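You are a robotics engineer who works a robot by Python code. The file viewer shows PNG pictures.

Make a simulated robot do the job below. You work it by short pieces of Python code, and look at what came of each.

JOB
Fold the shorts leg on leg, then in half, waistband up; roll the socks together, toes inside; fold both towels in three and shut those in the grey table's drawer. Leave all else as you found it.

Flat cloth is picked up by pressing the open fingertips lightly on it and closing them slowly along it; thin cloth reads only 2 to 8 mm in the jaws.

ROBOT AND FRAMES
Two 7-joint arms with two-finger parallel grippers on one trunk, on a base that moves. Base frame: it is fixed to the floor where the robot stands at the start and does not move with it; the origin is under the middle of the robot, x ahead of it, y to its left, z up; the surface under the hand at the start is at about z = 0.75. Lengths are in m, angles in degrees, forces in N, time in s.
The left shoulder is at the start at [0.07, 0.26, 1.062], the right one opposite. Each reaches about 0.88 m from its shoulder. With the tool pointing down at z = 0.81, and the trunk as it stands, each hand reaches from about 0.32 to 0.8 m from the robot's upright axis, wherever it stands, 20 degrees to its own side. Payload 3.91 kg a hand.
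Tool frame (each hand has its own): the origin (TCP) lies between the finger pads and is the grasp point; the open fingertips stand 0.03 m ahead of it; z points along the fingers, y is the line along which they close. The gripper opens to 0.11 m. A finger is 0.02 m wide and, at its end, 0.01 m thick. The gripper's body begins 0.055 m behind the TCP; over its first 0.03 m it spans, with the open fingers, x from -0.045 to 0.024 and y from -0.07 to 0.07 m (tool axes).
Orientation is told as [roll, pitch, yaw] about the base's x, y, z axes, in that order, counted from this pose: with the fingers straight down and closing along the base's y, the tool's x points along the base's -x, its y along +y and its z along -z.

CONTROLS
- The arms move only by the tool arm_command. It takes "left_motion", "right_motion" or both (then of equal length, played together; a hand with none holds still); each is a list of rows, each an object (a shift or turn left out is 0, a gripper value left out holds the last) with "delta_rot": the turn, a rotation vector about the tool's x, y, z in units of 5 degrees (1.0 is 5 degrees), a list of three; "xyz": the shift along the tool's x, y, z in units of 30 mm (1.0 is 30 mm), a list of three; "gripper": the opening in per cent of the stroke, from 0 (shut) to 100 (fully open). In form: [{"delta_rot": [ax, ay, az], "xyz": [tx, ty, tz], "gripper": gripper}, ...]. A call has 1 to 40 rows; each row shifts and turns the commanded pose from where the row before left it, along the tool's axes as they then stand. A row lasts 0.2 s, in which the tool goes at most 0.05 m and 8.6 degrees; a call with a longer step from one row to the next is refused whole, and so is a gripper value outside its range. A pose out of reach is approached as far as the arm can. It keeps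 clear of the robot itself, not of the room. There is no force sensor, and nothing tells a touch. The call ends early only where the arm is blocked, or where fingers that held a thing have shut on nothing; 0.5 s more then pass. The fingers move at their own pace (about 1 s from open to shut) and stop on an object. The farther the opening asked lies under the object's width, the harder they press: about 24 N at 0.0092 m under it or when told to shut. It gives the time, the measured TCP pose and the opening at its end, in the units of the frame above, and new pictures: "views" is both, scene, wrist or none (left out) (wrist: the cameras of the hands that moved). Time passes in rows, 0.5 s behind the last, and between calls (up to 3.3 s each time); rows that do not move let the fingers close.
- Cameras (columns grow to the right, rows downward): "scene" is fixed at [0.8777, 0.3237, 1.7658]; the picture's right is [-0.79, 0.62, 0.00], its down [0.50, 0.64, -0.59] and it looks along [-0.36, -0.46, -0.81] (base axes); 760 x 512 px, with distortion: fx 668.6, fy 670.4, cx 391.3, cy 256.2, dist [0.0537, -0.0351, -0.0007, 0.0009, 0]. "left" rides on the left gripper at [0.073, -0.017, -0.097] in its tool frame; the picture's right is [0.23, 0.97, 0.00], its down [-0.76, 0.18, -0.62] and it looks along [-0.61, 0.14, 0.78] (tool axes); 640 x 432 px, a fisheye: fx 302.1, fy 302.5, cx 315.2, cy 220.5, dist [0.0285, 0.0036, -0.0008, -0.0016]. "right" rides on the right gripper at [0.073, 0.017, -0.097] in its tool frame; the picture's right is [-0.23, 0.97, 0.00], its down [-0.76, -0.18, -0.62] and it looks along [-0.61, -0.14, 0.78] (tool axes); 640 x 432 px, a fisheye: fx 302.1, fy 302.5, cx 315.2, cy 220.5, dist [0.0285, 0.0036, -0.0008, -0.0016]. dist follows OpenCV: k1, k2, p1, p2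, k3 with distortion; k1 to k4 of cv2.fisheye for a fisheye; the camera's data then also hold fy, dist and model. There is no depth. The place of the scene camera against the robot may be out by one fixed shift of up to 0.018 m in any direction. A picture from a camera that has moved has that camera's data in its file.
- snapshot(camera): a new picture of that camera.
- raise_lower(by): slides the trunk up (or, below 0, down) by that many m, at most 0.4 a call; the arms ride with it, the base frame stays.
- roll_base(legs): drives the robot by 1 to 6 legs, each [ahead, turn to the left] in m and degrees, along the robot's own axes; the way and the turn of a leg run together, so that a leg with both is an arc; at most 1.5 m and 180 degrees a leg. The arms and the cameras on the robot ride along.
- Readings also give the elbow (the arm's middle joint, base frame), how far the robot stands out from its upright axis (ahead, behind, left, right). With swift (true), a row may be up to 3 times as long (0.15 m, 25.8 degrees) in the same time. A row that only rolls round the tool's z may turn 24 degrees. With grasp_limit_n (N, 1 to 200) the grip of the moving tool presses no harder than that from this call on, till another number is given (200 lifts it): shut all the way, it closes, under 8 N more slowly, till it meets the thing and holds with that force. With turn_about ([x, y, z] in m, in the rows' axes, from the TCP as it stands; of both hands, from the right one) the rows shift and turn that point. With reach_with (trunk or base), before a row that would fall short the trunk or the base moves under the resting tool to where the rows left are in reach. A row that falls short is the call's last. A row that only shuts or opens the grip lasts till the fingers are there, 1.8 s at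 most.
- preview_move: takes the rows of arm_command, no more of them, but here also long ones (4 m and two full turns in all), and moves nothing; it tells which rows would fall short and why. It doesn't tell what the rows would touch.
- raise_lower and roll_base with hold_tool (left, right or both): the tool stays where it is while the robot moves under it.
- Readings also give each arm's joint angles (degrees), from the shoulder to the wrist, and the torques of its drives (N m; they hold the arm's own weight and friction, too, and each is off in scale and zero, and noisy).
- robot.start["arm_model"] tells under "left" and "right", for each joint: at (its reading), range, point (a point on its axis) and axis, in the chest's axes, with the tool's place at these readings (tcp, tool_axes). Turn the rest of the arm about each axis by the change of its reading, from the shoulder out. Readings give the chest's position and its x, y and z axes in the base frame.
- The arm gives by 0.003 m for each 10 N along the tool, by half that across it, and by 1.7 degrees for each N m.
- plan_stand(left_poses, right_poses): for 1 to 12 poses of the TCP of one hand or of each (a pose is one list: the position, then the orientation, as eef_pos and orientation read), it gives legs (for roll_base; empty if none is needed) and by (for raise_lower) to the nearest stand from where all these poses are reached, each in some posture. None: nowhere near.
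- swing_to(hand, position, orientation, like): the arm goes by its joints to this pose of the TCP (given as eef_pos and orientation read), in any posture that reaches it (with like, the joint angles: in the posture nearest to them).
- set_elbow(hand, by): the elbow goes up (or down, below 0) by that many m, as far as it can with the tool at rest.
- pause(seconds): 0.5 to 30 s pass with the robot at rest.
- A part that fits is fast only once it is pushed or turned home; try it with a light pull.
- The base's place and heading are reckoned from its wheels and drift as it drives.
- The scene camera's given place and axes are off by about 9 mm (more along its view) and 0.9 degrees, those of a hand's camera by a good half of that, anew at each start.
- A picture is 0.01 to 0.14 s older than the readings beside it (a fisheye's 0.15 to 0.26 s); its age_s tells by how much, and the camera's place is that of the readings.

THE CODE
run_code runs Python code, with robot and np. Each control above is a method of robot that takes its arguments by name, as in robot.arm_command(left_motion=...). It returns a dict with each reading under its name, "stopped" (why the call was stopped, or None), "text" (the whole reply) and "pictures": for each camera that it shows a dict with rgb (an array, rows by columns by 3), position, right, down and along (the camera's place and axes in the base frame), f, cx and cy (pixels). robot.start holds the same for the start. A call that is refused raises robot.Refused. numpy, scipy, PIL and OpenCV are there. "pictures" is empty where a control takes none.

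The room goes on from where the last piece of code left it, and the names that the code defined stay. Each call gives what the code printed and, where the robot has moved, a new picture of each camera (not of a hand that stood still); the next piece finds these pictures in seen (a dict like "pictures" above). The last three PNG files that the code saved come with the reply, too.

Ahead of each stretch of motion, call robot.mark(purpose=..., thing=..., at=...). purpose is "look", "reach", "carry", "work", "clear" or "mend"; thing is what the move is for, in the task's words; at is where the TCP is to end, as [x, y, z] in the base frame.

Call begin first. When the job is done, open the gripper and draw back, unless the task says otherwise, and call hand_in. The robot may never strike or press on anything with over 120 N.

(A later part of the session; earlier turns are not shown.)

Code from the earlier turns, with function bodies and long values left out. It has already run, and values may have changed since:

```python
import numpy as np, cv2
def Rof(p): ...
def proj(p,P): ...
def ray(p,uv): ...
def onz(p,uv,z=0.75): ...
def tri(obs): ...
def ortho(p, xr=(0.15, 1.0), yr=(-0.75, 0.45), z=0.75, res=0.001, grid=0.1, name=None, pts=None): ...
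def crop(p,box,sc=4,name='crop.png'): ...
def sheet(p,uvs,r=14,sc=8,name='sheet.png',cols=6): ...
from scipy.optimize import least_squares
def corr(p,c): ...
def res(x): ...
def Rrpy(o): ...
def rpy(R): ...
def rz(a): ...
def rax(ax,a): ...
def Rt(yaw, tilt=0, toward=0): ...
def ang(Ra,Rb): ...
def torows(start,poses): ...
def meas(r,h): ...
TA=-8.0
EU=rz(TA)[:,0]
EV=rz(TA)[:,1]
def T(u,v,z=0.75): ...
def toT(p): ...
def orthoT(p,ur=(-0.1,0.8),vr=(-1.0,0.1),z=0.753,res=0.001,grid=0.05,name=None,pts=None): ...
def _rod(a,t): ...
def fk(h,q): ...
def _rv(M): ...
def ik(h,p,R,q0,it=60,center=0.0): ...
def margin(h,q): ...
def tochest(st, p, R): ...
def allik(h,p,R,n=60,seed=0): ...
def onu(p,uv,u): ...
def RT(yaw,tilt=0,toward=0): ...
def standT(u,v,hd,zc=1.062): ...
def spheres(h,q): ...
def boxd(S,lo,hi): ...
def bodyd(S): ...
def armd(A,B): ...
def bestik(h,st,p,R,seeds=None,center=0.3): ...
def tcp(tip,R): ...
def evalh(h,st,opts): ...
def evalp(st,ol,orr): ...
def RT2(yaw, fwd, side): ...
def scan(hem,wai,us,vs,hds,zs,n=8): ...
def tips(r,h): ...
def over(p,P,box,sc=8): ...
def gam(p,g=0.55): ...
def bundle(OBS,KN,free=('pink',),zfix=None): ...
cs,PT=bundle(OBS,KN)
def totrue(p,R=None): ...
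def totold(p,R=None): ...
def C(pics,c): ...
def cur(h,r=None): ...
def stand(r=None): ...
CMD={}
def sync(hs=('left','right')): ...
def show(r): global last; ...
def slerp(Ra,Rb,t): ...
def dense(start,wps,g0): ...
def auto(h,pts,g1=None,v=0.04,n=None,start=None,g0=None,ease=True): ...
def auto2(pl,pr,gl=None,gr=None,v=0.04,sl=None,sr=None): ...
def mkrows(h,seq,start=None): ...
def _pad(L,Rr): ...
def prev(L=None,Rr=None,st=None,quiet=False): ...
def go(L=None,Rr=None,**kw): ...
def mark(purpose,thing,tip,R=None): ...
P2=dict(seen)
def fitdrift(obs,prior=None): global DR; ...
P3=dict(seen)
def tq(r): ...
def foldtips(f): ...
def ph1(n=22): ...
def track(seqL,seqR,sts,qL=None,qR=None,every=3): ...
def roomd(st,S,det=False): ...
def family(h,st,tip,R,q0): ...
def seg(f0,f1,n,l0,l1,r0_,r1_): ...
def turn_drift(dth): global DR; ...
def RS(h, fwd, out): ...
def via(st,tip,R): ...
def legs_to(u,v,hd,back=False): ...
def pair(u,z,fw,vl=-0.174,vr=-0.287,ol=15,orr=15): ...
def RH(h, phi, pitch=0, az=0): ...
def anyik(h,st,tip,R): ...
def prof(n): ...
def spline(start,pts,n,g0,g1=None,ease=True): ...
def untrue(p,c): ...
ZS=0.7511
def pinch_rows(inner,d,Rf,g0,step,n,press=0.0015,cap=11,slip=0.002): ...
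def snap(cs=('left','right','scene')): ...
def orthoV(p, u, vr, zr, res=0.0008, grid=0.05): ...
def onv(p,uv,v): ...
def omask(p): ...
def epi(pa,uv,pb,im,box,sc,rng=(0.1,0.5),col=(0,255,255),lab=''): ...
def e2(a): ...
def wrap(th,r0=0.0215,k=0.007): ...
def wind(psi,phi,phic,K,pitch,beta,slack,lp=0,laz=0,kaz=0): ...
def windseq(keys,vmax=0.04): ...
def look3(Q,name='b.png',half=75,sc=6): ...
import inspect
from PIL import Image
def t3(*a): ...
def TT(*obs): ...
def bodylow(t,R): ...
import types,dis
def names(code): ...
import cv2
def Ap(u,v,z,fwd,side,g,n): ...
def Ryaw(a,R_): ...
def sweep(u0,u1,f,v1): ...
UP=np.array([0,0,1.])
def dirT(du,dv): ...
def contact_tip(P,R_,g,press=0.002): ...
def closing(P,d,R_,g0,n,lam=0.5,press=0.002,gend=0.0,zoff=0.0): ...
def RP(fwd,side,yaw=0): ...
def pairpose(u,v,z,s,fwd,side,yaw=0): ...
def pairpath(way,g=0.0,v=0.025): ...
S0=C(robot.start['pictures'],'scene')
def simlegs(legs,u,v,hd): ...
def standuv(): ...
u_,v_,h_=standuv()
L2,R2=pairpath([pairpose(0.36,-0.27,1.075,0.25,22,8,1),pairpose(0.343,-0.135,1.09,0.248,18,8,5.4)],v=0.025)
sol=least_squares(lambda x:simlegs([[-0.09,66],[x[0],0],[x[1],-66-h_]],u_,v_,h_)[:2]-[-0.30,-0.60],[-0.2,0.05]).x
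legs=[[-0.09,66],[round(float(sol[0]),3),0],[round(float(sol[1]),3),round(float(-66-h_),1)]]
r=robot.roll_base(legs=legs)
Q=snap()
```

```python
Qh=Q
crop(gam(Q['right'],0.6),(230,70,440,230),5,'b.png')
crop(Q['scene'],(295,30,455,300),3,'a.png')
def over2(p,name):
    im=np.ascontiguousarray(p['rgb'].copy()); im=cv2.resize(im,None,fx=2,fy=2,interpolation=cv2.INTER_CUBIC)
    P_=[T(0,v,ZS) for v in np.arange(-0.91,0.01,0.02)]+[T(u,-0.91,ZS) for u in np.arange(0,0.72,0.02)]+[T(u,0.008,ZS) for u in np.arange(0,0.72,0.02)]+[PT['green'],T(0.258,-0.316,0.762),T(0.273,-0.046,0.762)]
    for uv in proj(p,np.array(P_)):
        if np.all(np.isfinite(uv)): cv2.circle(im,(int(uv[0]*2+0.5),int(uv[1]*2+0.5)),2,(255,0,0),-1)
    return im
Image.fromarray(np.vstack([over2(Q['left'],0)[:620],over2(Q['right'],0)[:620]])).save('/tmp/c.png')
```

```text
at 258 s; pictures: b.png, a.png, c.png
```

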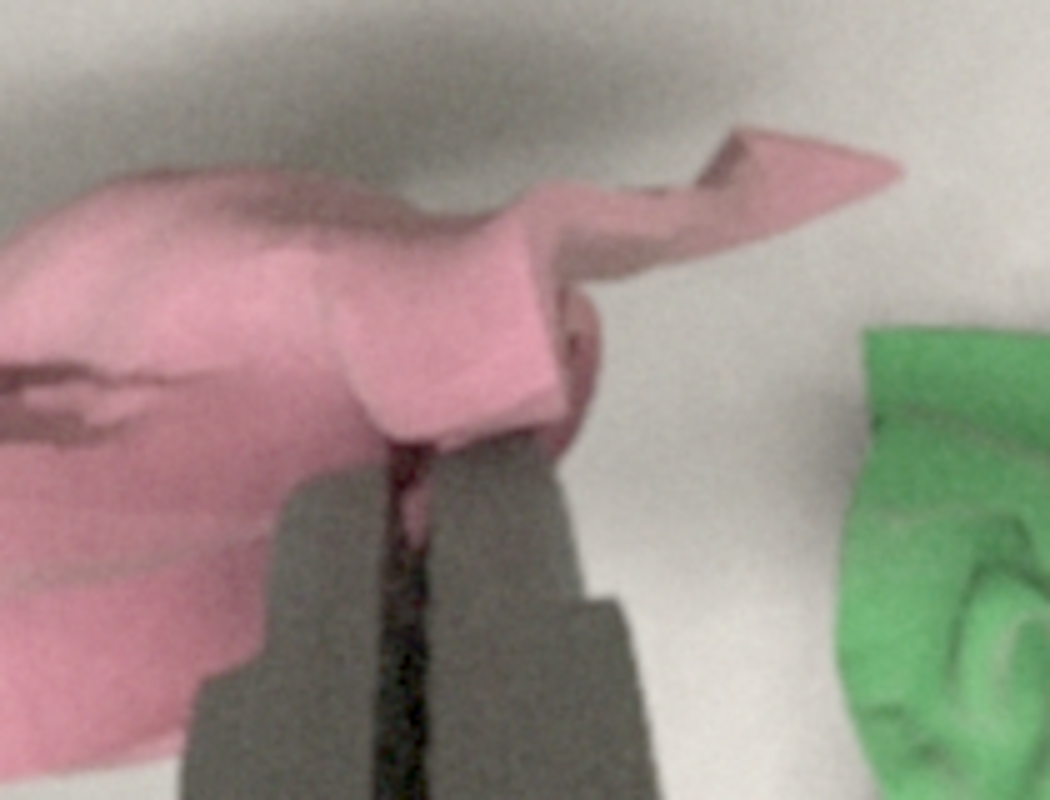

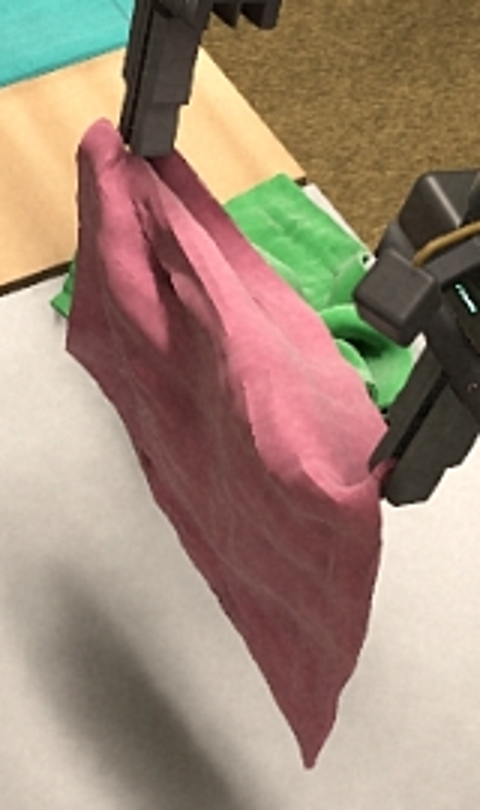

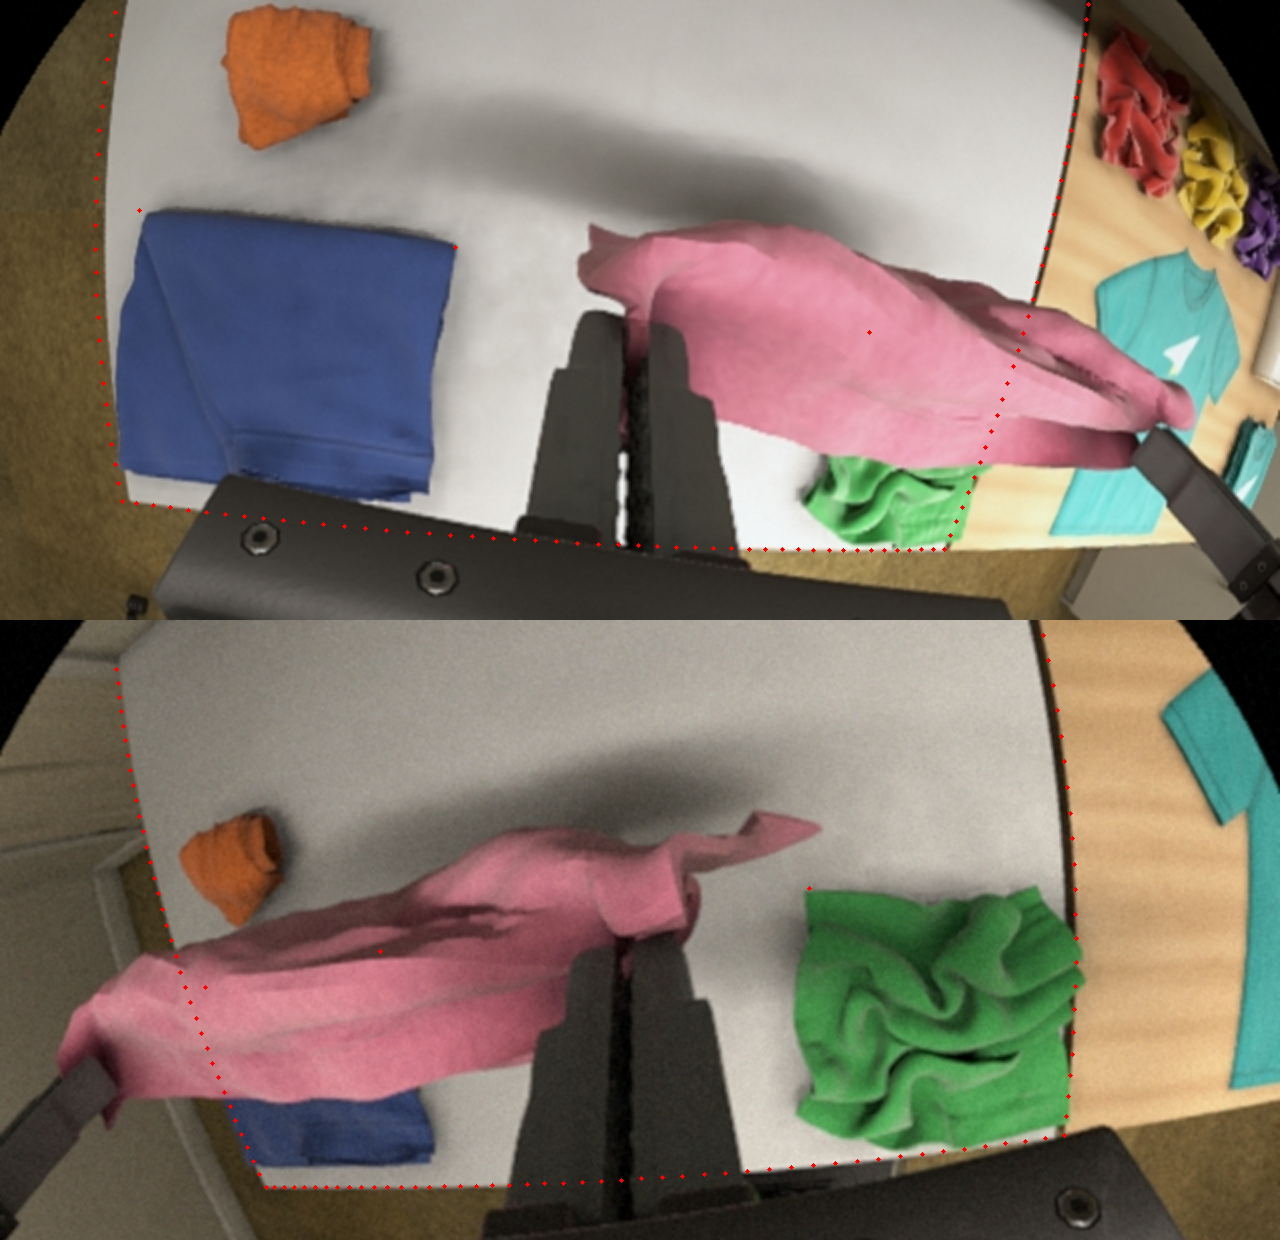

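```python
TT(('scene',(317.5,146)),('right',(410,103)))
TT(('scene',(398.5,286)),('left',(295,112)))
crop(gam(Q['right'],0.6),(130,90,370,240),5,'b.png')
crop(gam(Q['left'],0.9),(440,120,620,250),6,'c.png')
crop(Q['scene'],(305,55,405,175),8,'a.png')
```

```text
[ 0.292 -0.693  0.906] [[1.1, -0.1], [0.5, -2.0]]
[ 0.292 -0.403  0.848] [[0.1, -0.1], [0.1, -0.2]]
at 258 s; pictures: b.png, c.png, a.png
```

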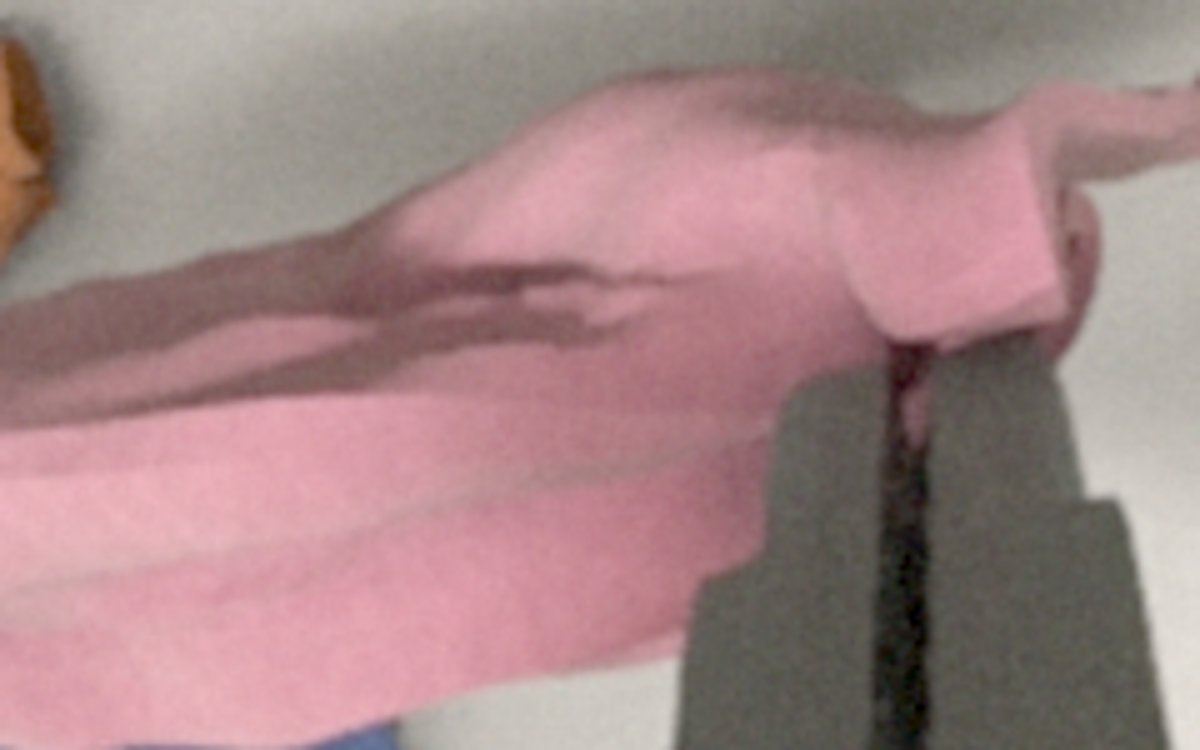

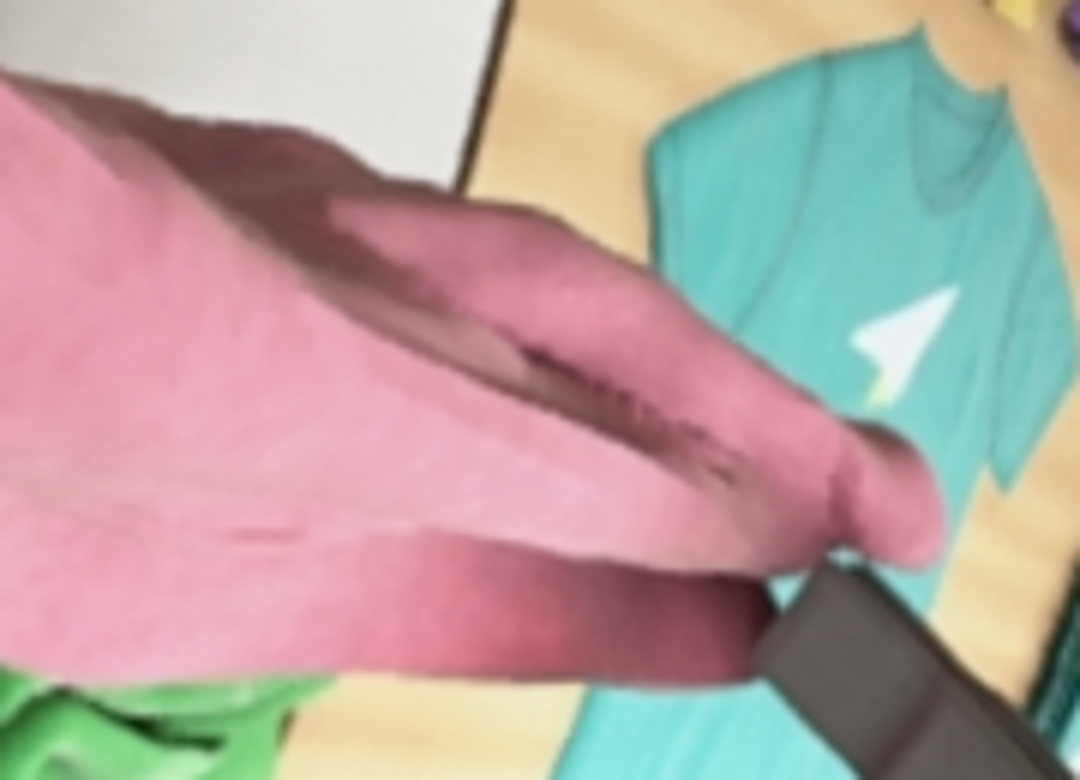

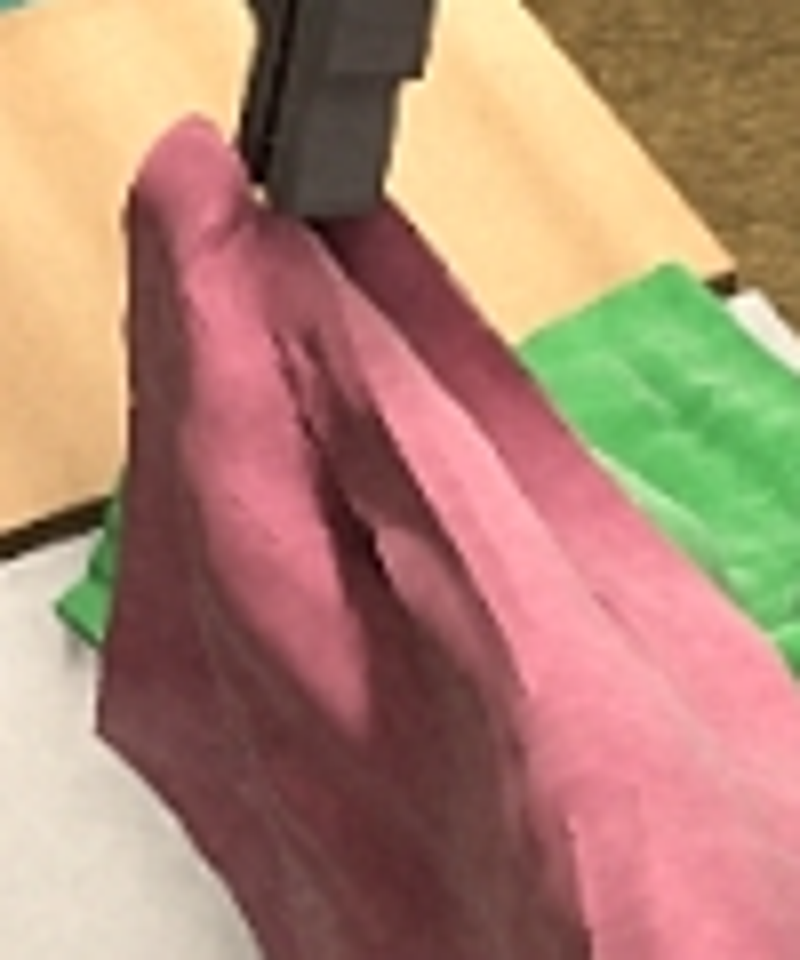

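```python
L2,R2=pairpath([pairpose(0.20,-0.50,1.075,0.24,-28,6,0)],v=0.03)
prev(L2,R2)
o=track(L2,R2,[stand()]*len(L2))
```

```text
preview: every row is in reach
0 hd -1 e 0.000 0.000 [ 135.   34. -113.  103.  -71.   26.  -21.] [ 131.    6. -108.   90.  -66.   27.   -2.] arms 0.119 body 0.127 0.057 room 0.144 0.113
3 hd -1 e 0.000 0.000 [ 136.   23. -129.   88.  -74.   54.  -32.] [ 132.   -2. -120.   75.  -65.   59.  -11.] arms 0.111 body 0.101 0.037 room 0.129 0.093
6 hd -1 e 0.002 0.000 [ 133.    9. -147.   76.  -84.   78.  -54.] [ 132.   -9. -137.   68.  -47.   86.   -5.] arms 0.104 body 0.070 0.022 room 0.126 0.088
at 258 s; pictures: scene
```

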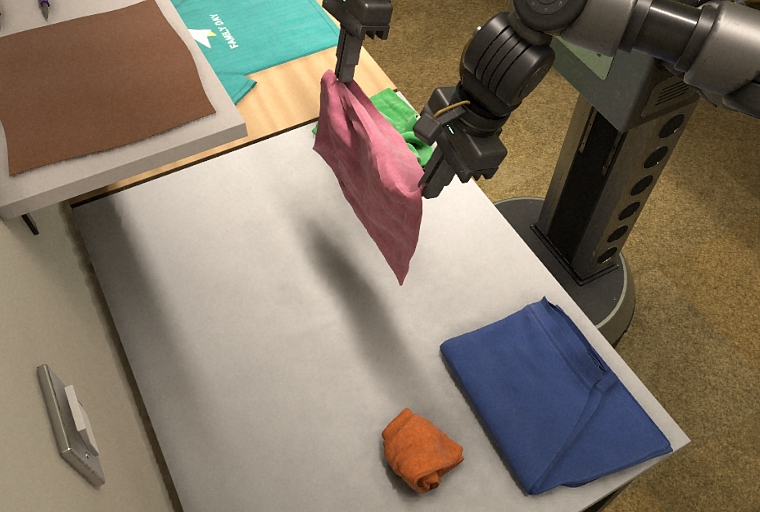

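```python
L2,R2=pairpath([pairpose(0.20,-0.50,1.06,0.24,-20,8,0)],v=0.04)
prev(L2,R2)
mark('work','pink towel',*L2[-1][:2])
r=go(L2,R2)
Q=snap()
crop(Q['scene'],(320,30,500,300),3,'a.png')
```

```text
preview: every row is in reach
t 260.1 stopped None | standT [-0.291 -0.608  1.131] -0.6
  left tip [ 0.2   -0.381  1.06 ] err [-0.1 -0.7  0.4] 0.3 rpyT [  8. -20. 180.] gap 0.0042 q [134, 20, -134, 88, -74, 63, -34]
  right tip [ 0.2  -0.62  1.06] err [-0.2  0.4  0.3] 0.4 rpyT [ -8. -20. 180.] gap 0.0024 q [127, -2, -118, 72, -71, 65, -15]
at 260 s; pictures: scene, right, left, a.png
```

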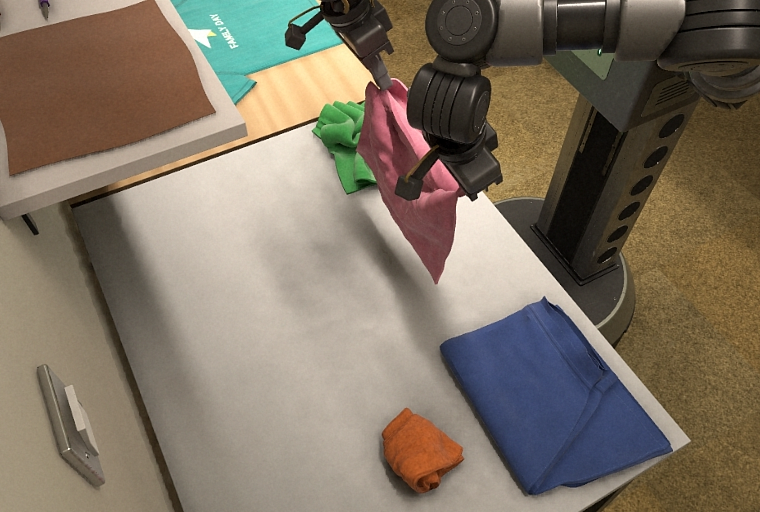

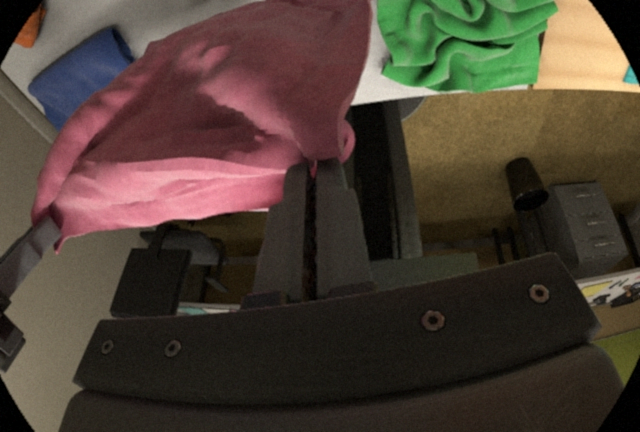

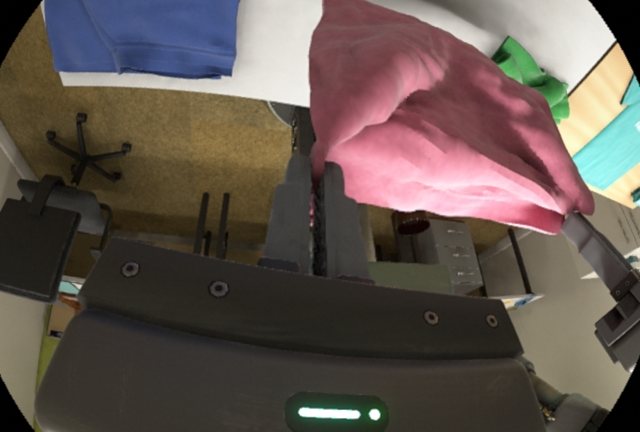

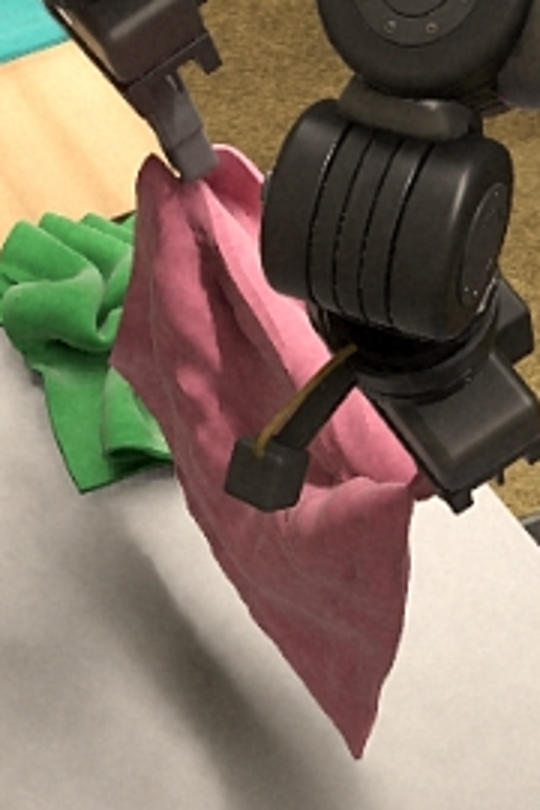

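```python
for u in (0.20,0.215,0.23):
    print(toT(onu(Q['scene'],(357,152),u)).round(3),toT(onu(Q['scene'],(437,283),u)).round(3))
crop(gam(Q['right'],0.55),(200,60,400,230),6,'b.png')
crop(gam(Q['left'],0.8),(450,110,620,250),6,'c.png')
crop(gam(Q['scene'],0.8),(345,65,425,165),9,'a.png')
```

```text
[ 0.075 -1.056  0.815] [ 0.033 -0.753  0.765]
[ 0.086 -1.024  0.85 ] [ 0.045 -0.732  0.802]
[ 0.096 -0.992  0.886] [ 0.057 -0.712  0.839]
at 260 s; pictures: b.png, c.png, a.png
```

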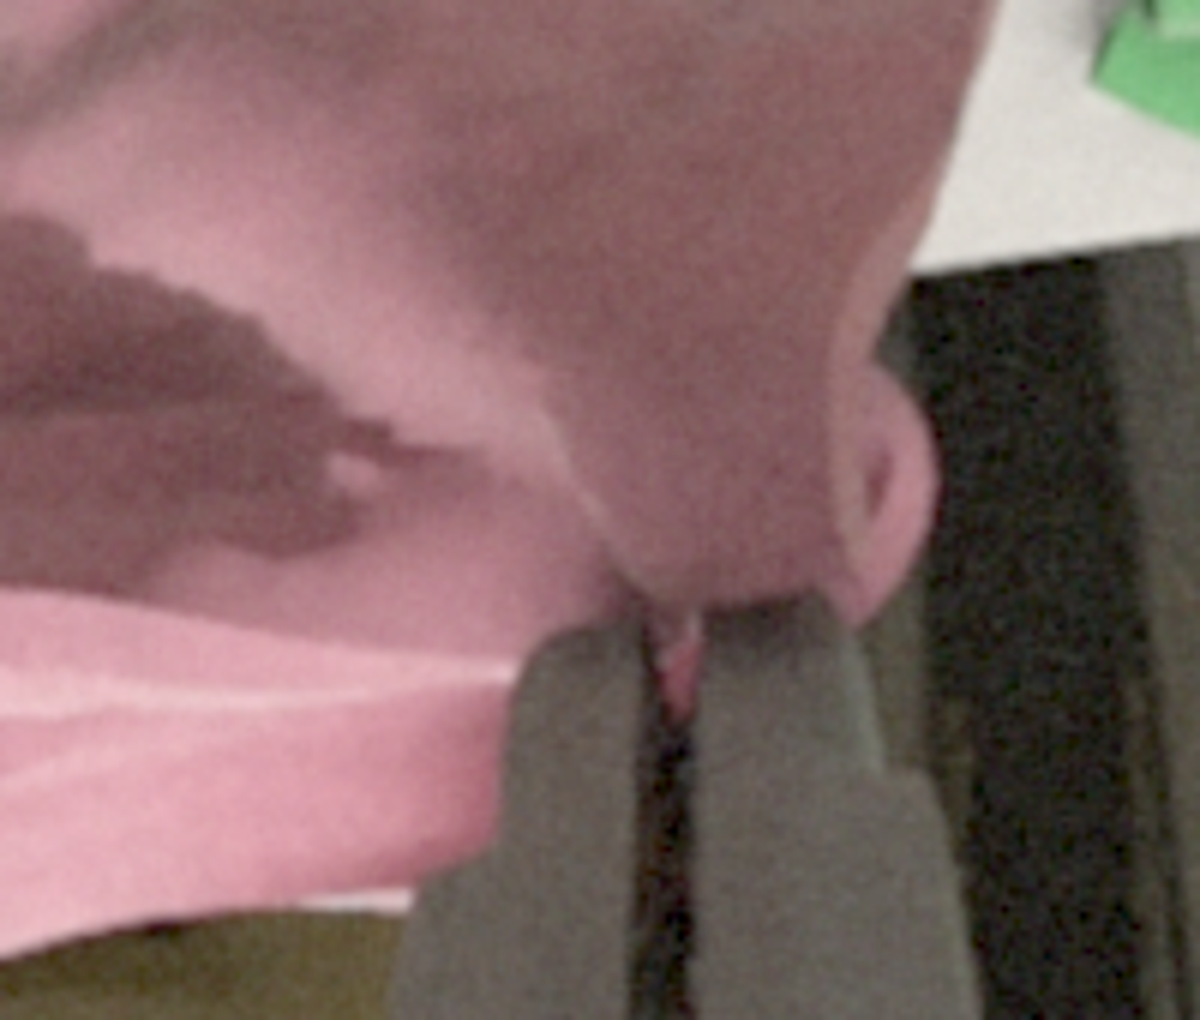

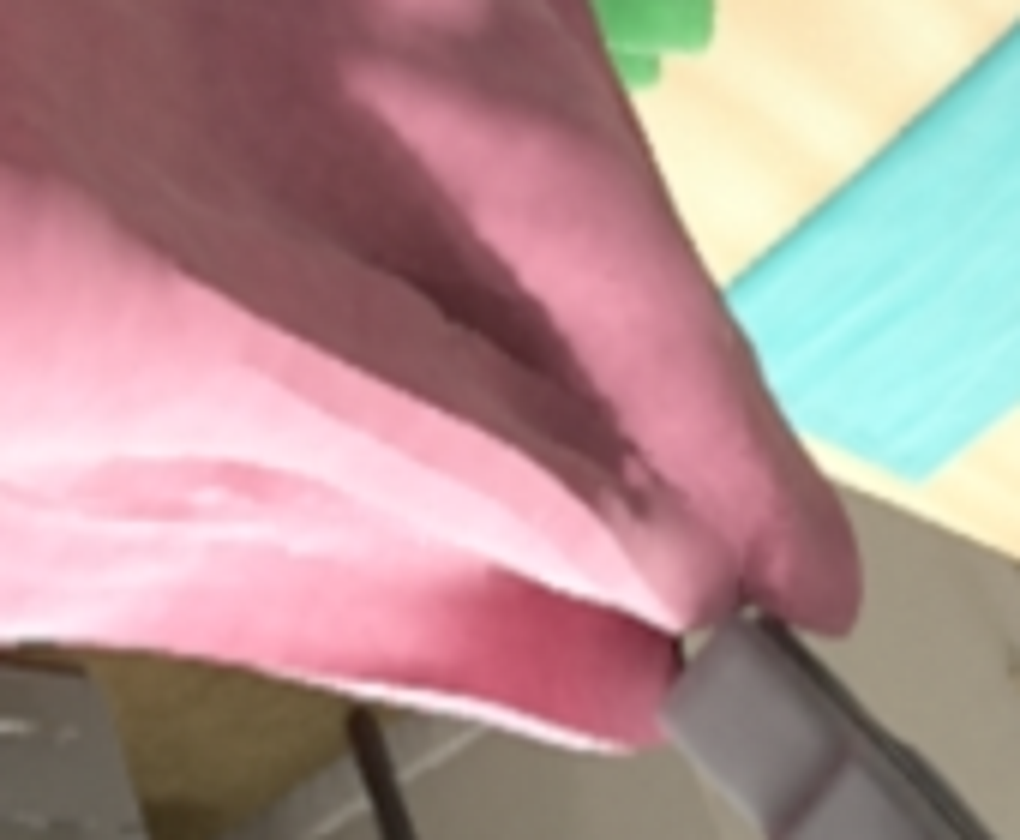

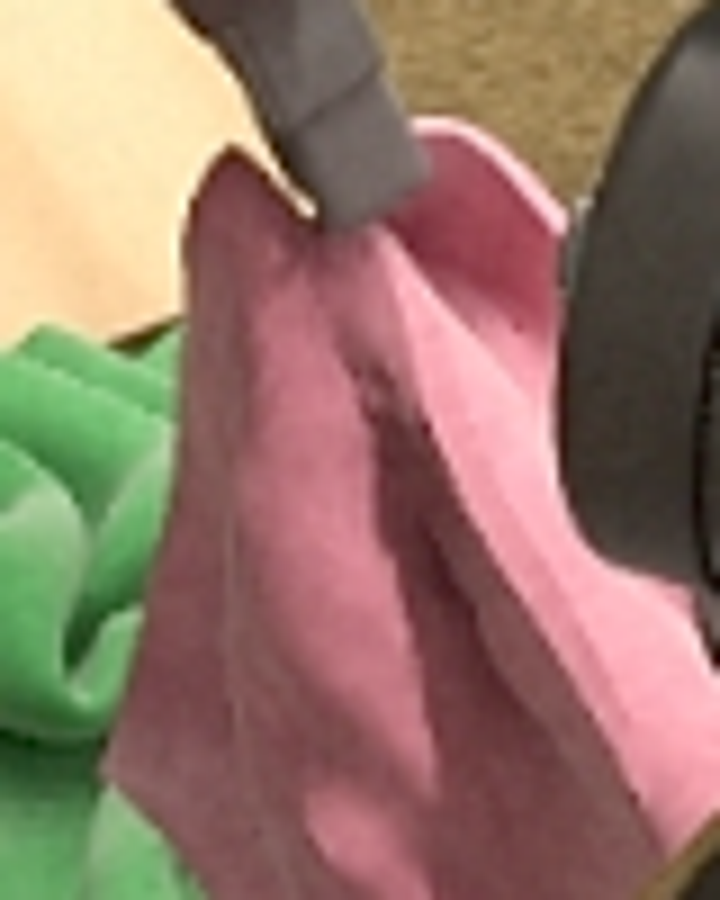

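```python
print(onu(Q['scene'],(357,152),0.215),onu(Q['scene'],(437,283),0.215))
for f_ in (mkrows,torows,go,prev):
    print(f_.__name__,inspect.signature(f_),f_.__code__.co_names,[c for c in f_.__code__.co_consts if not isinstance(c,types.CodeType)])
```

```text
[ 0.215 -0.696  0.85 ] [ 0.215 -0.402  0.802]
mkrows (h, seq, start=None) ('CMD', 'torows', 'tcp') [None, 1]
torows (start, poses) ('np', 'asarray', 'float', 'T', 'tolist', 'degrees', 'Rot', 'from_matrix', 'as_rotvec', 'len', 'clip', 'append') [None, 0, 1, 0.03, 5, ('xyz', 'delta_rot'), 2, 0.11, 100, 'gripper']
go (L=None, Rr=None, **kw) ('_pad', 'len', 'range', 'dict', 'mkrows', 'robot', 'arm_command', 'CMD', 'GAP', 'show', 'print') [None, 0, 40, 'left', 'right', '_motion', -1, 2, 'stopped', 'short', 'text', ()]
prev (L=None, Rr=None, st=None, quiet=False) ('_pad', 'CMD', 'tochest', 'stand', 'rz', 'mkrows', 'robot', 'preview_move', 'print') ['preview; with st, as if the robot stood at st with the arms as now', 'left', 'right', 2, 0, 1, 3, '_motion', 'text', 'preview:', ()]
at 260 s; pictures: none, as the robot has not moved
```

```python
seq=[(0.215,1.12,-10),(0.235,1.17,2),(0.24,1.075,6),(0.24,1.17,6),(0.24,1.075,6),(0.26,1.11,10),(0.29,1.085,15),(0.31,1.06,18)]
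ww=[pairpose(u,-0.50,z,0.238,f,8,0) for u,z,f in seq]
L2=[(w[0][0],w[0][1],0.0) for w in ww]; R2=[(w[1][0],w[1][1],0.0) for w in ww]
prev(L2,R2)
o=track(L2,R2,[stand()]*len(L2),every=1)
```

```text
preview: every row is in reach
0 hd -1 e 0.000 0.000 [ 142.   21. -132.   87.  -74.   61.  -33.] [ 136.   -3. -121.   73.  -64.   65.  -11.] arms 0.111 body 0.096 0.032 room 0.140 0.104
1 hd -1 e 0.000 0.000 [ 147.   23. -128.   87.  -75.   54.  -33.] [ 142.   -2. -120.   73.  -65.   59.  -12.] arms 0.111 body 0.100 0.031 room 0.155 0.122
2 hd -1 e 0.000 0.000 [ 135.   33. -117.  102.  -71.   34.  -20.] [ 131.    4. -110.   88.  -64.   36.   -2.] arms 0.111 body 0.124 0.052 room 0.148 0.114
3 hd -1 e 0.000 0.000 [ 146.   26. -123.   90.  -75.   48.  -30.] [ 142.   -1. -116.   75.  -66.   53.  -11.] arms 0.111 body 0.106 0.036 room 0.160 0.128
4 hd -1 e 0.000 0.000 [ 135.   33. -117.  102.  -71.   34.  -20.] [ 131.    4. -110.   88.  -64.   36.   -2.] arms 0.111 body 0.124 0.052 room 0.148 0.114
5 hd -1 e 0.000 0.000 [ 138.   31. -117.   97.  -72.   34.  -24.] [ 134.    3. -111.   83.  -65.   38.   -6.] arms 0.111 body 0.119 0.047 room 0.140 0.104
6 hd -1 e 0.000 0.000 [ 133.   32. -115.   98.  -70.   25.  -24.] [ 130.    3. -111.   83.  -65.   29.   -7.] arms 0.111 body 0.123 0.050 room 0.126 0.086
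7 hd -1 e 0.000 0.000 [ 129.   33. -113.   98.  -69.   19.  -24.] [ 126.    3. -110.   83.  -64.   22.   -8.] arms 0.111 body 0.126 0.054 room 0.117 0.073
at 262 s; pictures: scene
```

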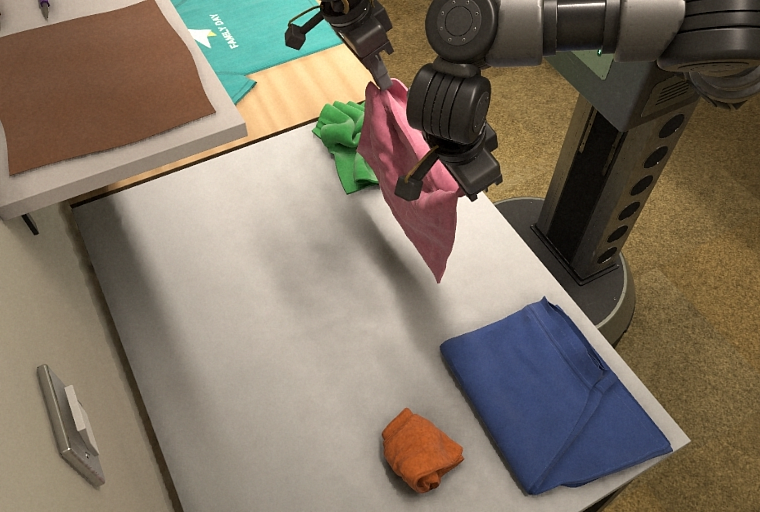

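```python
mark('work','pink towel',*L2[-1][:2])
r=go(L2,R2,swift=True)
Q=snap()
crop(Q['scene'],(260,40,440,340),3,'a.png')
```

```text
t 264.7 stopped None | standT [-0.291 -0.608  1.131] -0.6
  left tip [ 0.311 -0.381  1.059] err [ 1.3  0.1 -1. ] 0.3 rpyT [   8.   18. -180.] gap 0.0042 q [134, 30, -124, 98, -59, 22, -22]
  right tip [ 0.312 -0.619  1.059] err [ 1.8 -0.2 -0.7] 0.1 rpyT [  -8.   18. -180.] gap 0.0024 q [129, 2, -115, 84, -59, 24, -6]
at 265 s; pictures: scene, right, left, a.png
```

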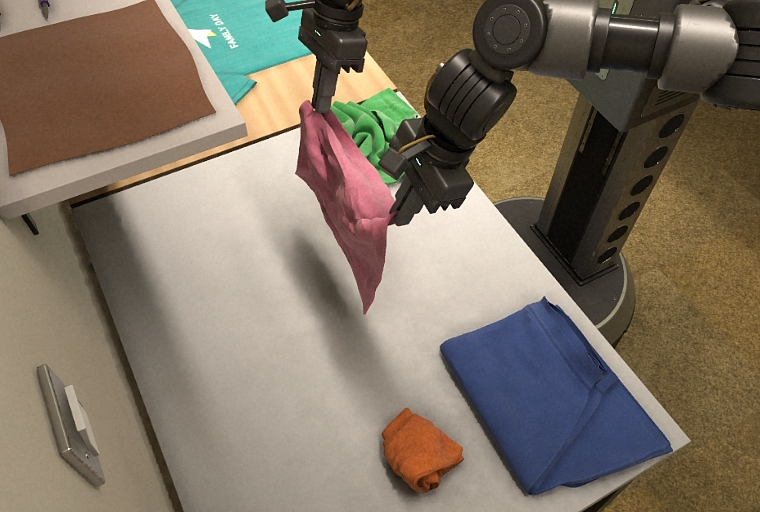

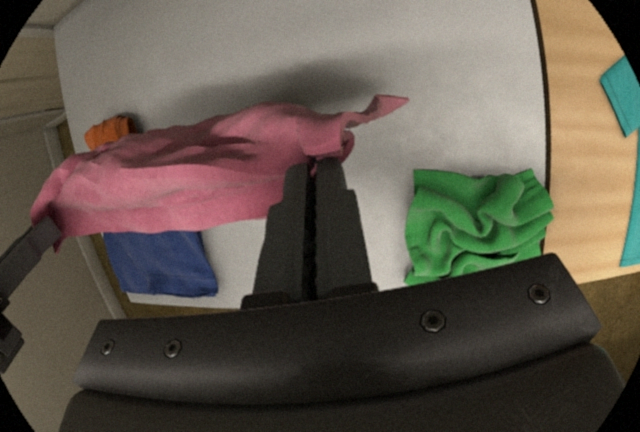

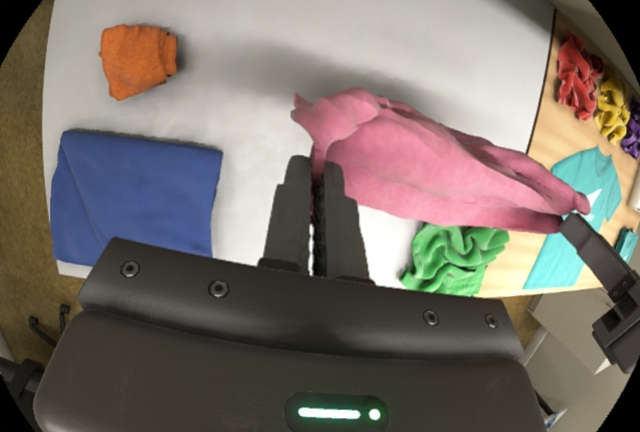

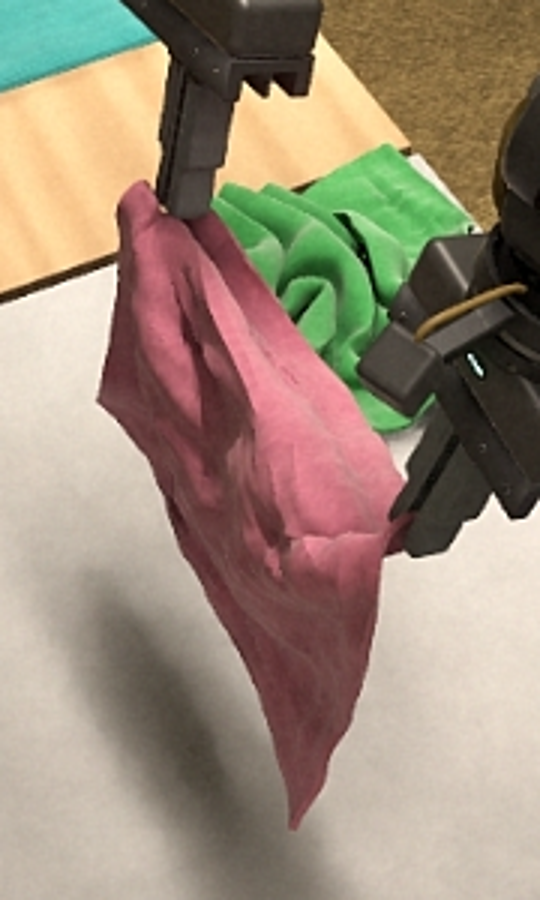

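```python
L2,R2=pairpath([pairpose(0.365,-0.49,1.025,0.243,24,8),pairpose(0.335,-0.49,0.975,0.246,20,7),pairpose(0.265,-0.49,0.90,0.248,12,6),pairpose(0.18,-0.49,0.82,0.25,6,4),pairpose(0.10,-0.49,0.768,0.25,3,3)],v=0.025)
print(len(L2))
prev(L2,R2)
o=track(L2,R2,[stand()]*len(L2))
```

```text
21
preview: every row is in reach
0 hd -1 e 0.000 0.000 [ 128.   33. -115.   96.  -67.   18.  -26.] [ 126.    2. -111.   81.  -64.   21.   -9.] arms 0.111 body 0.125 0.052 room 0.111 0.062
3 hd -1 e 0.000 0.000 [ 119.   34. -110.   92.  -67.    8.  -31.] [ 118.    1. -109.   75.  -65.   11.  -15.] arms 0.116 body 0.131 0.055 room 0.103 0.033
6 hd -1 e 0.000 0.000 [ 115.   36. -110.  100.  -68.    5.  -26.] [ 114.    2. -109.   83.  -65.    9.   -8.] arms 0.115 body 0.137 0.061 room 0.121 0.066
9 hd -1 e 0.000 0.000 [ 112.   38. -110.  107.  -68.    4.  -21.] [ 111.    3. -109.   91.  -65.    7.   -2.] arms 0.113 body 0.141 0.065 room 0.159 0.119
12 hd -1 e 0.000 0.000 [ 107.   40. -111.  115.  -68.   -0.  -16.] [ 107.    3. -110.   98.  -64.    4.    5.] arms 0.110 body 0.145 0.066 room 0.207 0.180
15 hd -1 e 0.000 0.000 [ 102.   40. -112.  122.  -68.   -5.  -10.] [ 102.    2. -111.  104.  -64.    0.   11.] arms 0.106 body 0.147 0.066 room 0.164 0.164
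18 hd -1 e 0.000 0.000 [  96.   41. -113.  130.  -68.  -12.   -3.] [  98.   -0. -112.  111.  -65.   -5.   19.] arms 0.104 body 0.148 0.063 room 0.126 0.126
20 hd -1 e 0.000 0.000 [  94.   40. -114.  133.  -69.  -15.   -0.] [  96.   -2. -113.  114.  -65.   -7.   23.] arms 0.102 body 0.147 0.060 room 0.112 0.113
at 268 s; pictures: scene
```

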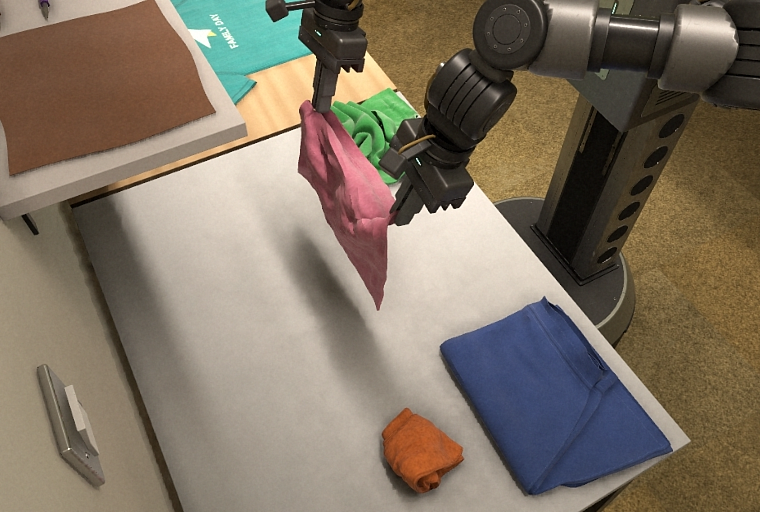

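```python
mark('work','pink towel',*L2[-1][:2])
r=go(L2,R2)
Q=snap()
a=orthoT(Q['scene'],(0.0,0.45),(-0.75,-0.28),0.756,0.0005,0.05,'a.png')
```

```text
t 273.9 stopped None | standT [-0.291 -0.608  1.129] -0.6
  left tip [ 0.1   -0.365  0.768] err [-0.2 -0.5  0.1] 0.2 rpyT [  3.   3. 180.] gap 0.0042 q [101, 37, -124, 133, -60, -14, -1]
  right tip [ 0.1   -0.616  0.768] err [-0.5 -0.7 -0.3] 0.2 rpyT [  -3.    3. -180.] gap 0.0024 q [102, -4, -120, 114, -56, -5, 24]
at 274 s; pictures: scene, right, left, a.png
```

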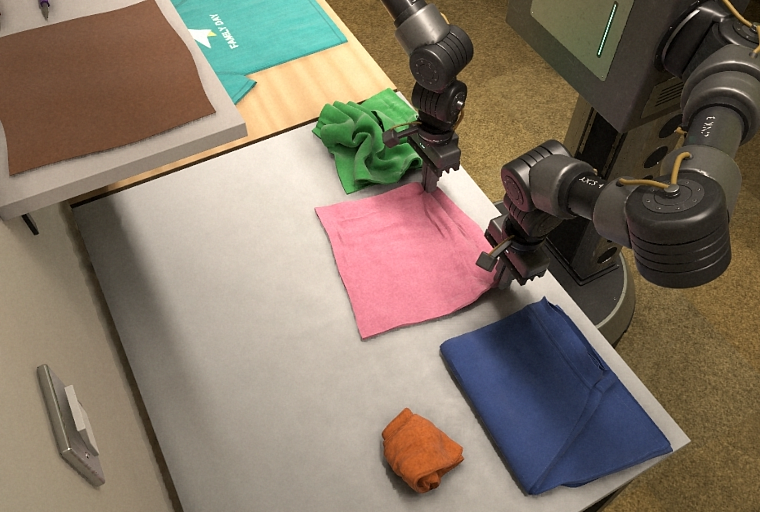

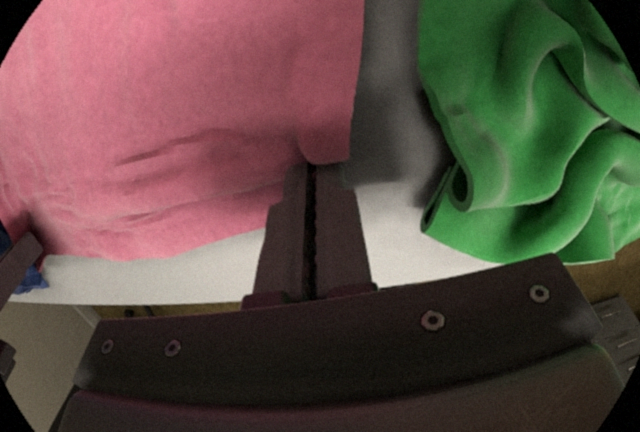

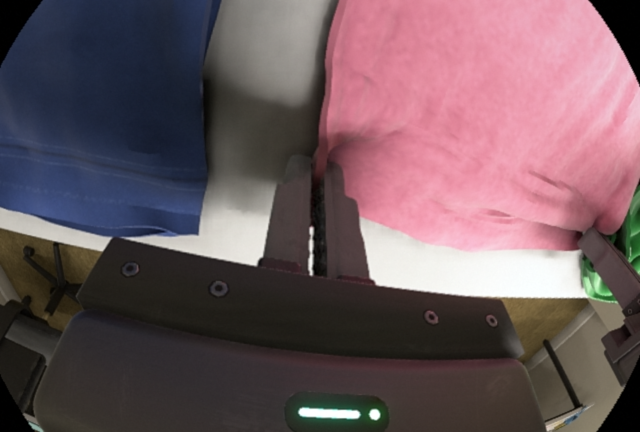

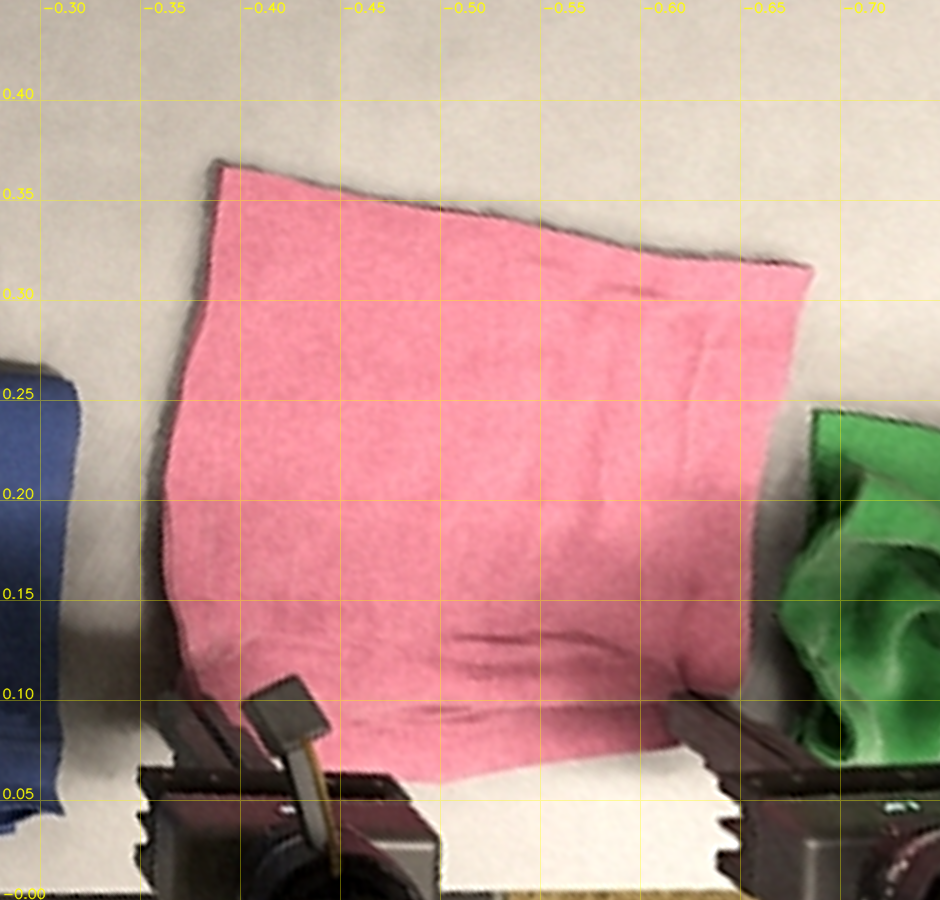

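```python
t,R=CMD['right']
Rr=dense(CMD['right'],[(t-UP*0.008,R,0.0,1),(t-UP*0.008-EV*0.002,R,0.03,2),(t+UP*0.035-EU*0.01-EV*0.002,RP(8,-2),0.042,3)],0.0)
prev(None,Rr)
mark('mend','pink towel',*Rr[-1][:2])
r=go(None,Rr)
Q=snap()
a=orthoT(gam(Q['right'],0.6),(0.0,0.2),(-0.72,-0.5),0.757,0.00025,0.02,'a.png')
crop(gam(Q['scene'],0.8),(385,155,485,245),9,'b.png')
```

```text
preview: every row is in reach
t 275.4 stopped None | standT [-0.291 -0.608  1.131] -0.6
  left tip [ 0.1   -0.365  0.768] err [-0.5  0.  -0.2] 0.2 rpyT [  3.   3. 180.] gap 0.0042 q [100, 37, -124, 132, -60, -15, -1]
  right tip [ 0.09  -0.617  0.803] err [-0.4  0.1  0.1] 0.2 rpyT [  -2.    8. -180.] gap 0.042 q [107, -7, -118, 121, -59, -8, 33]
at 275 s; pictures: scene, right, a.png, b.png
```

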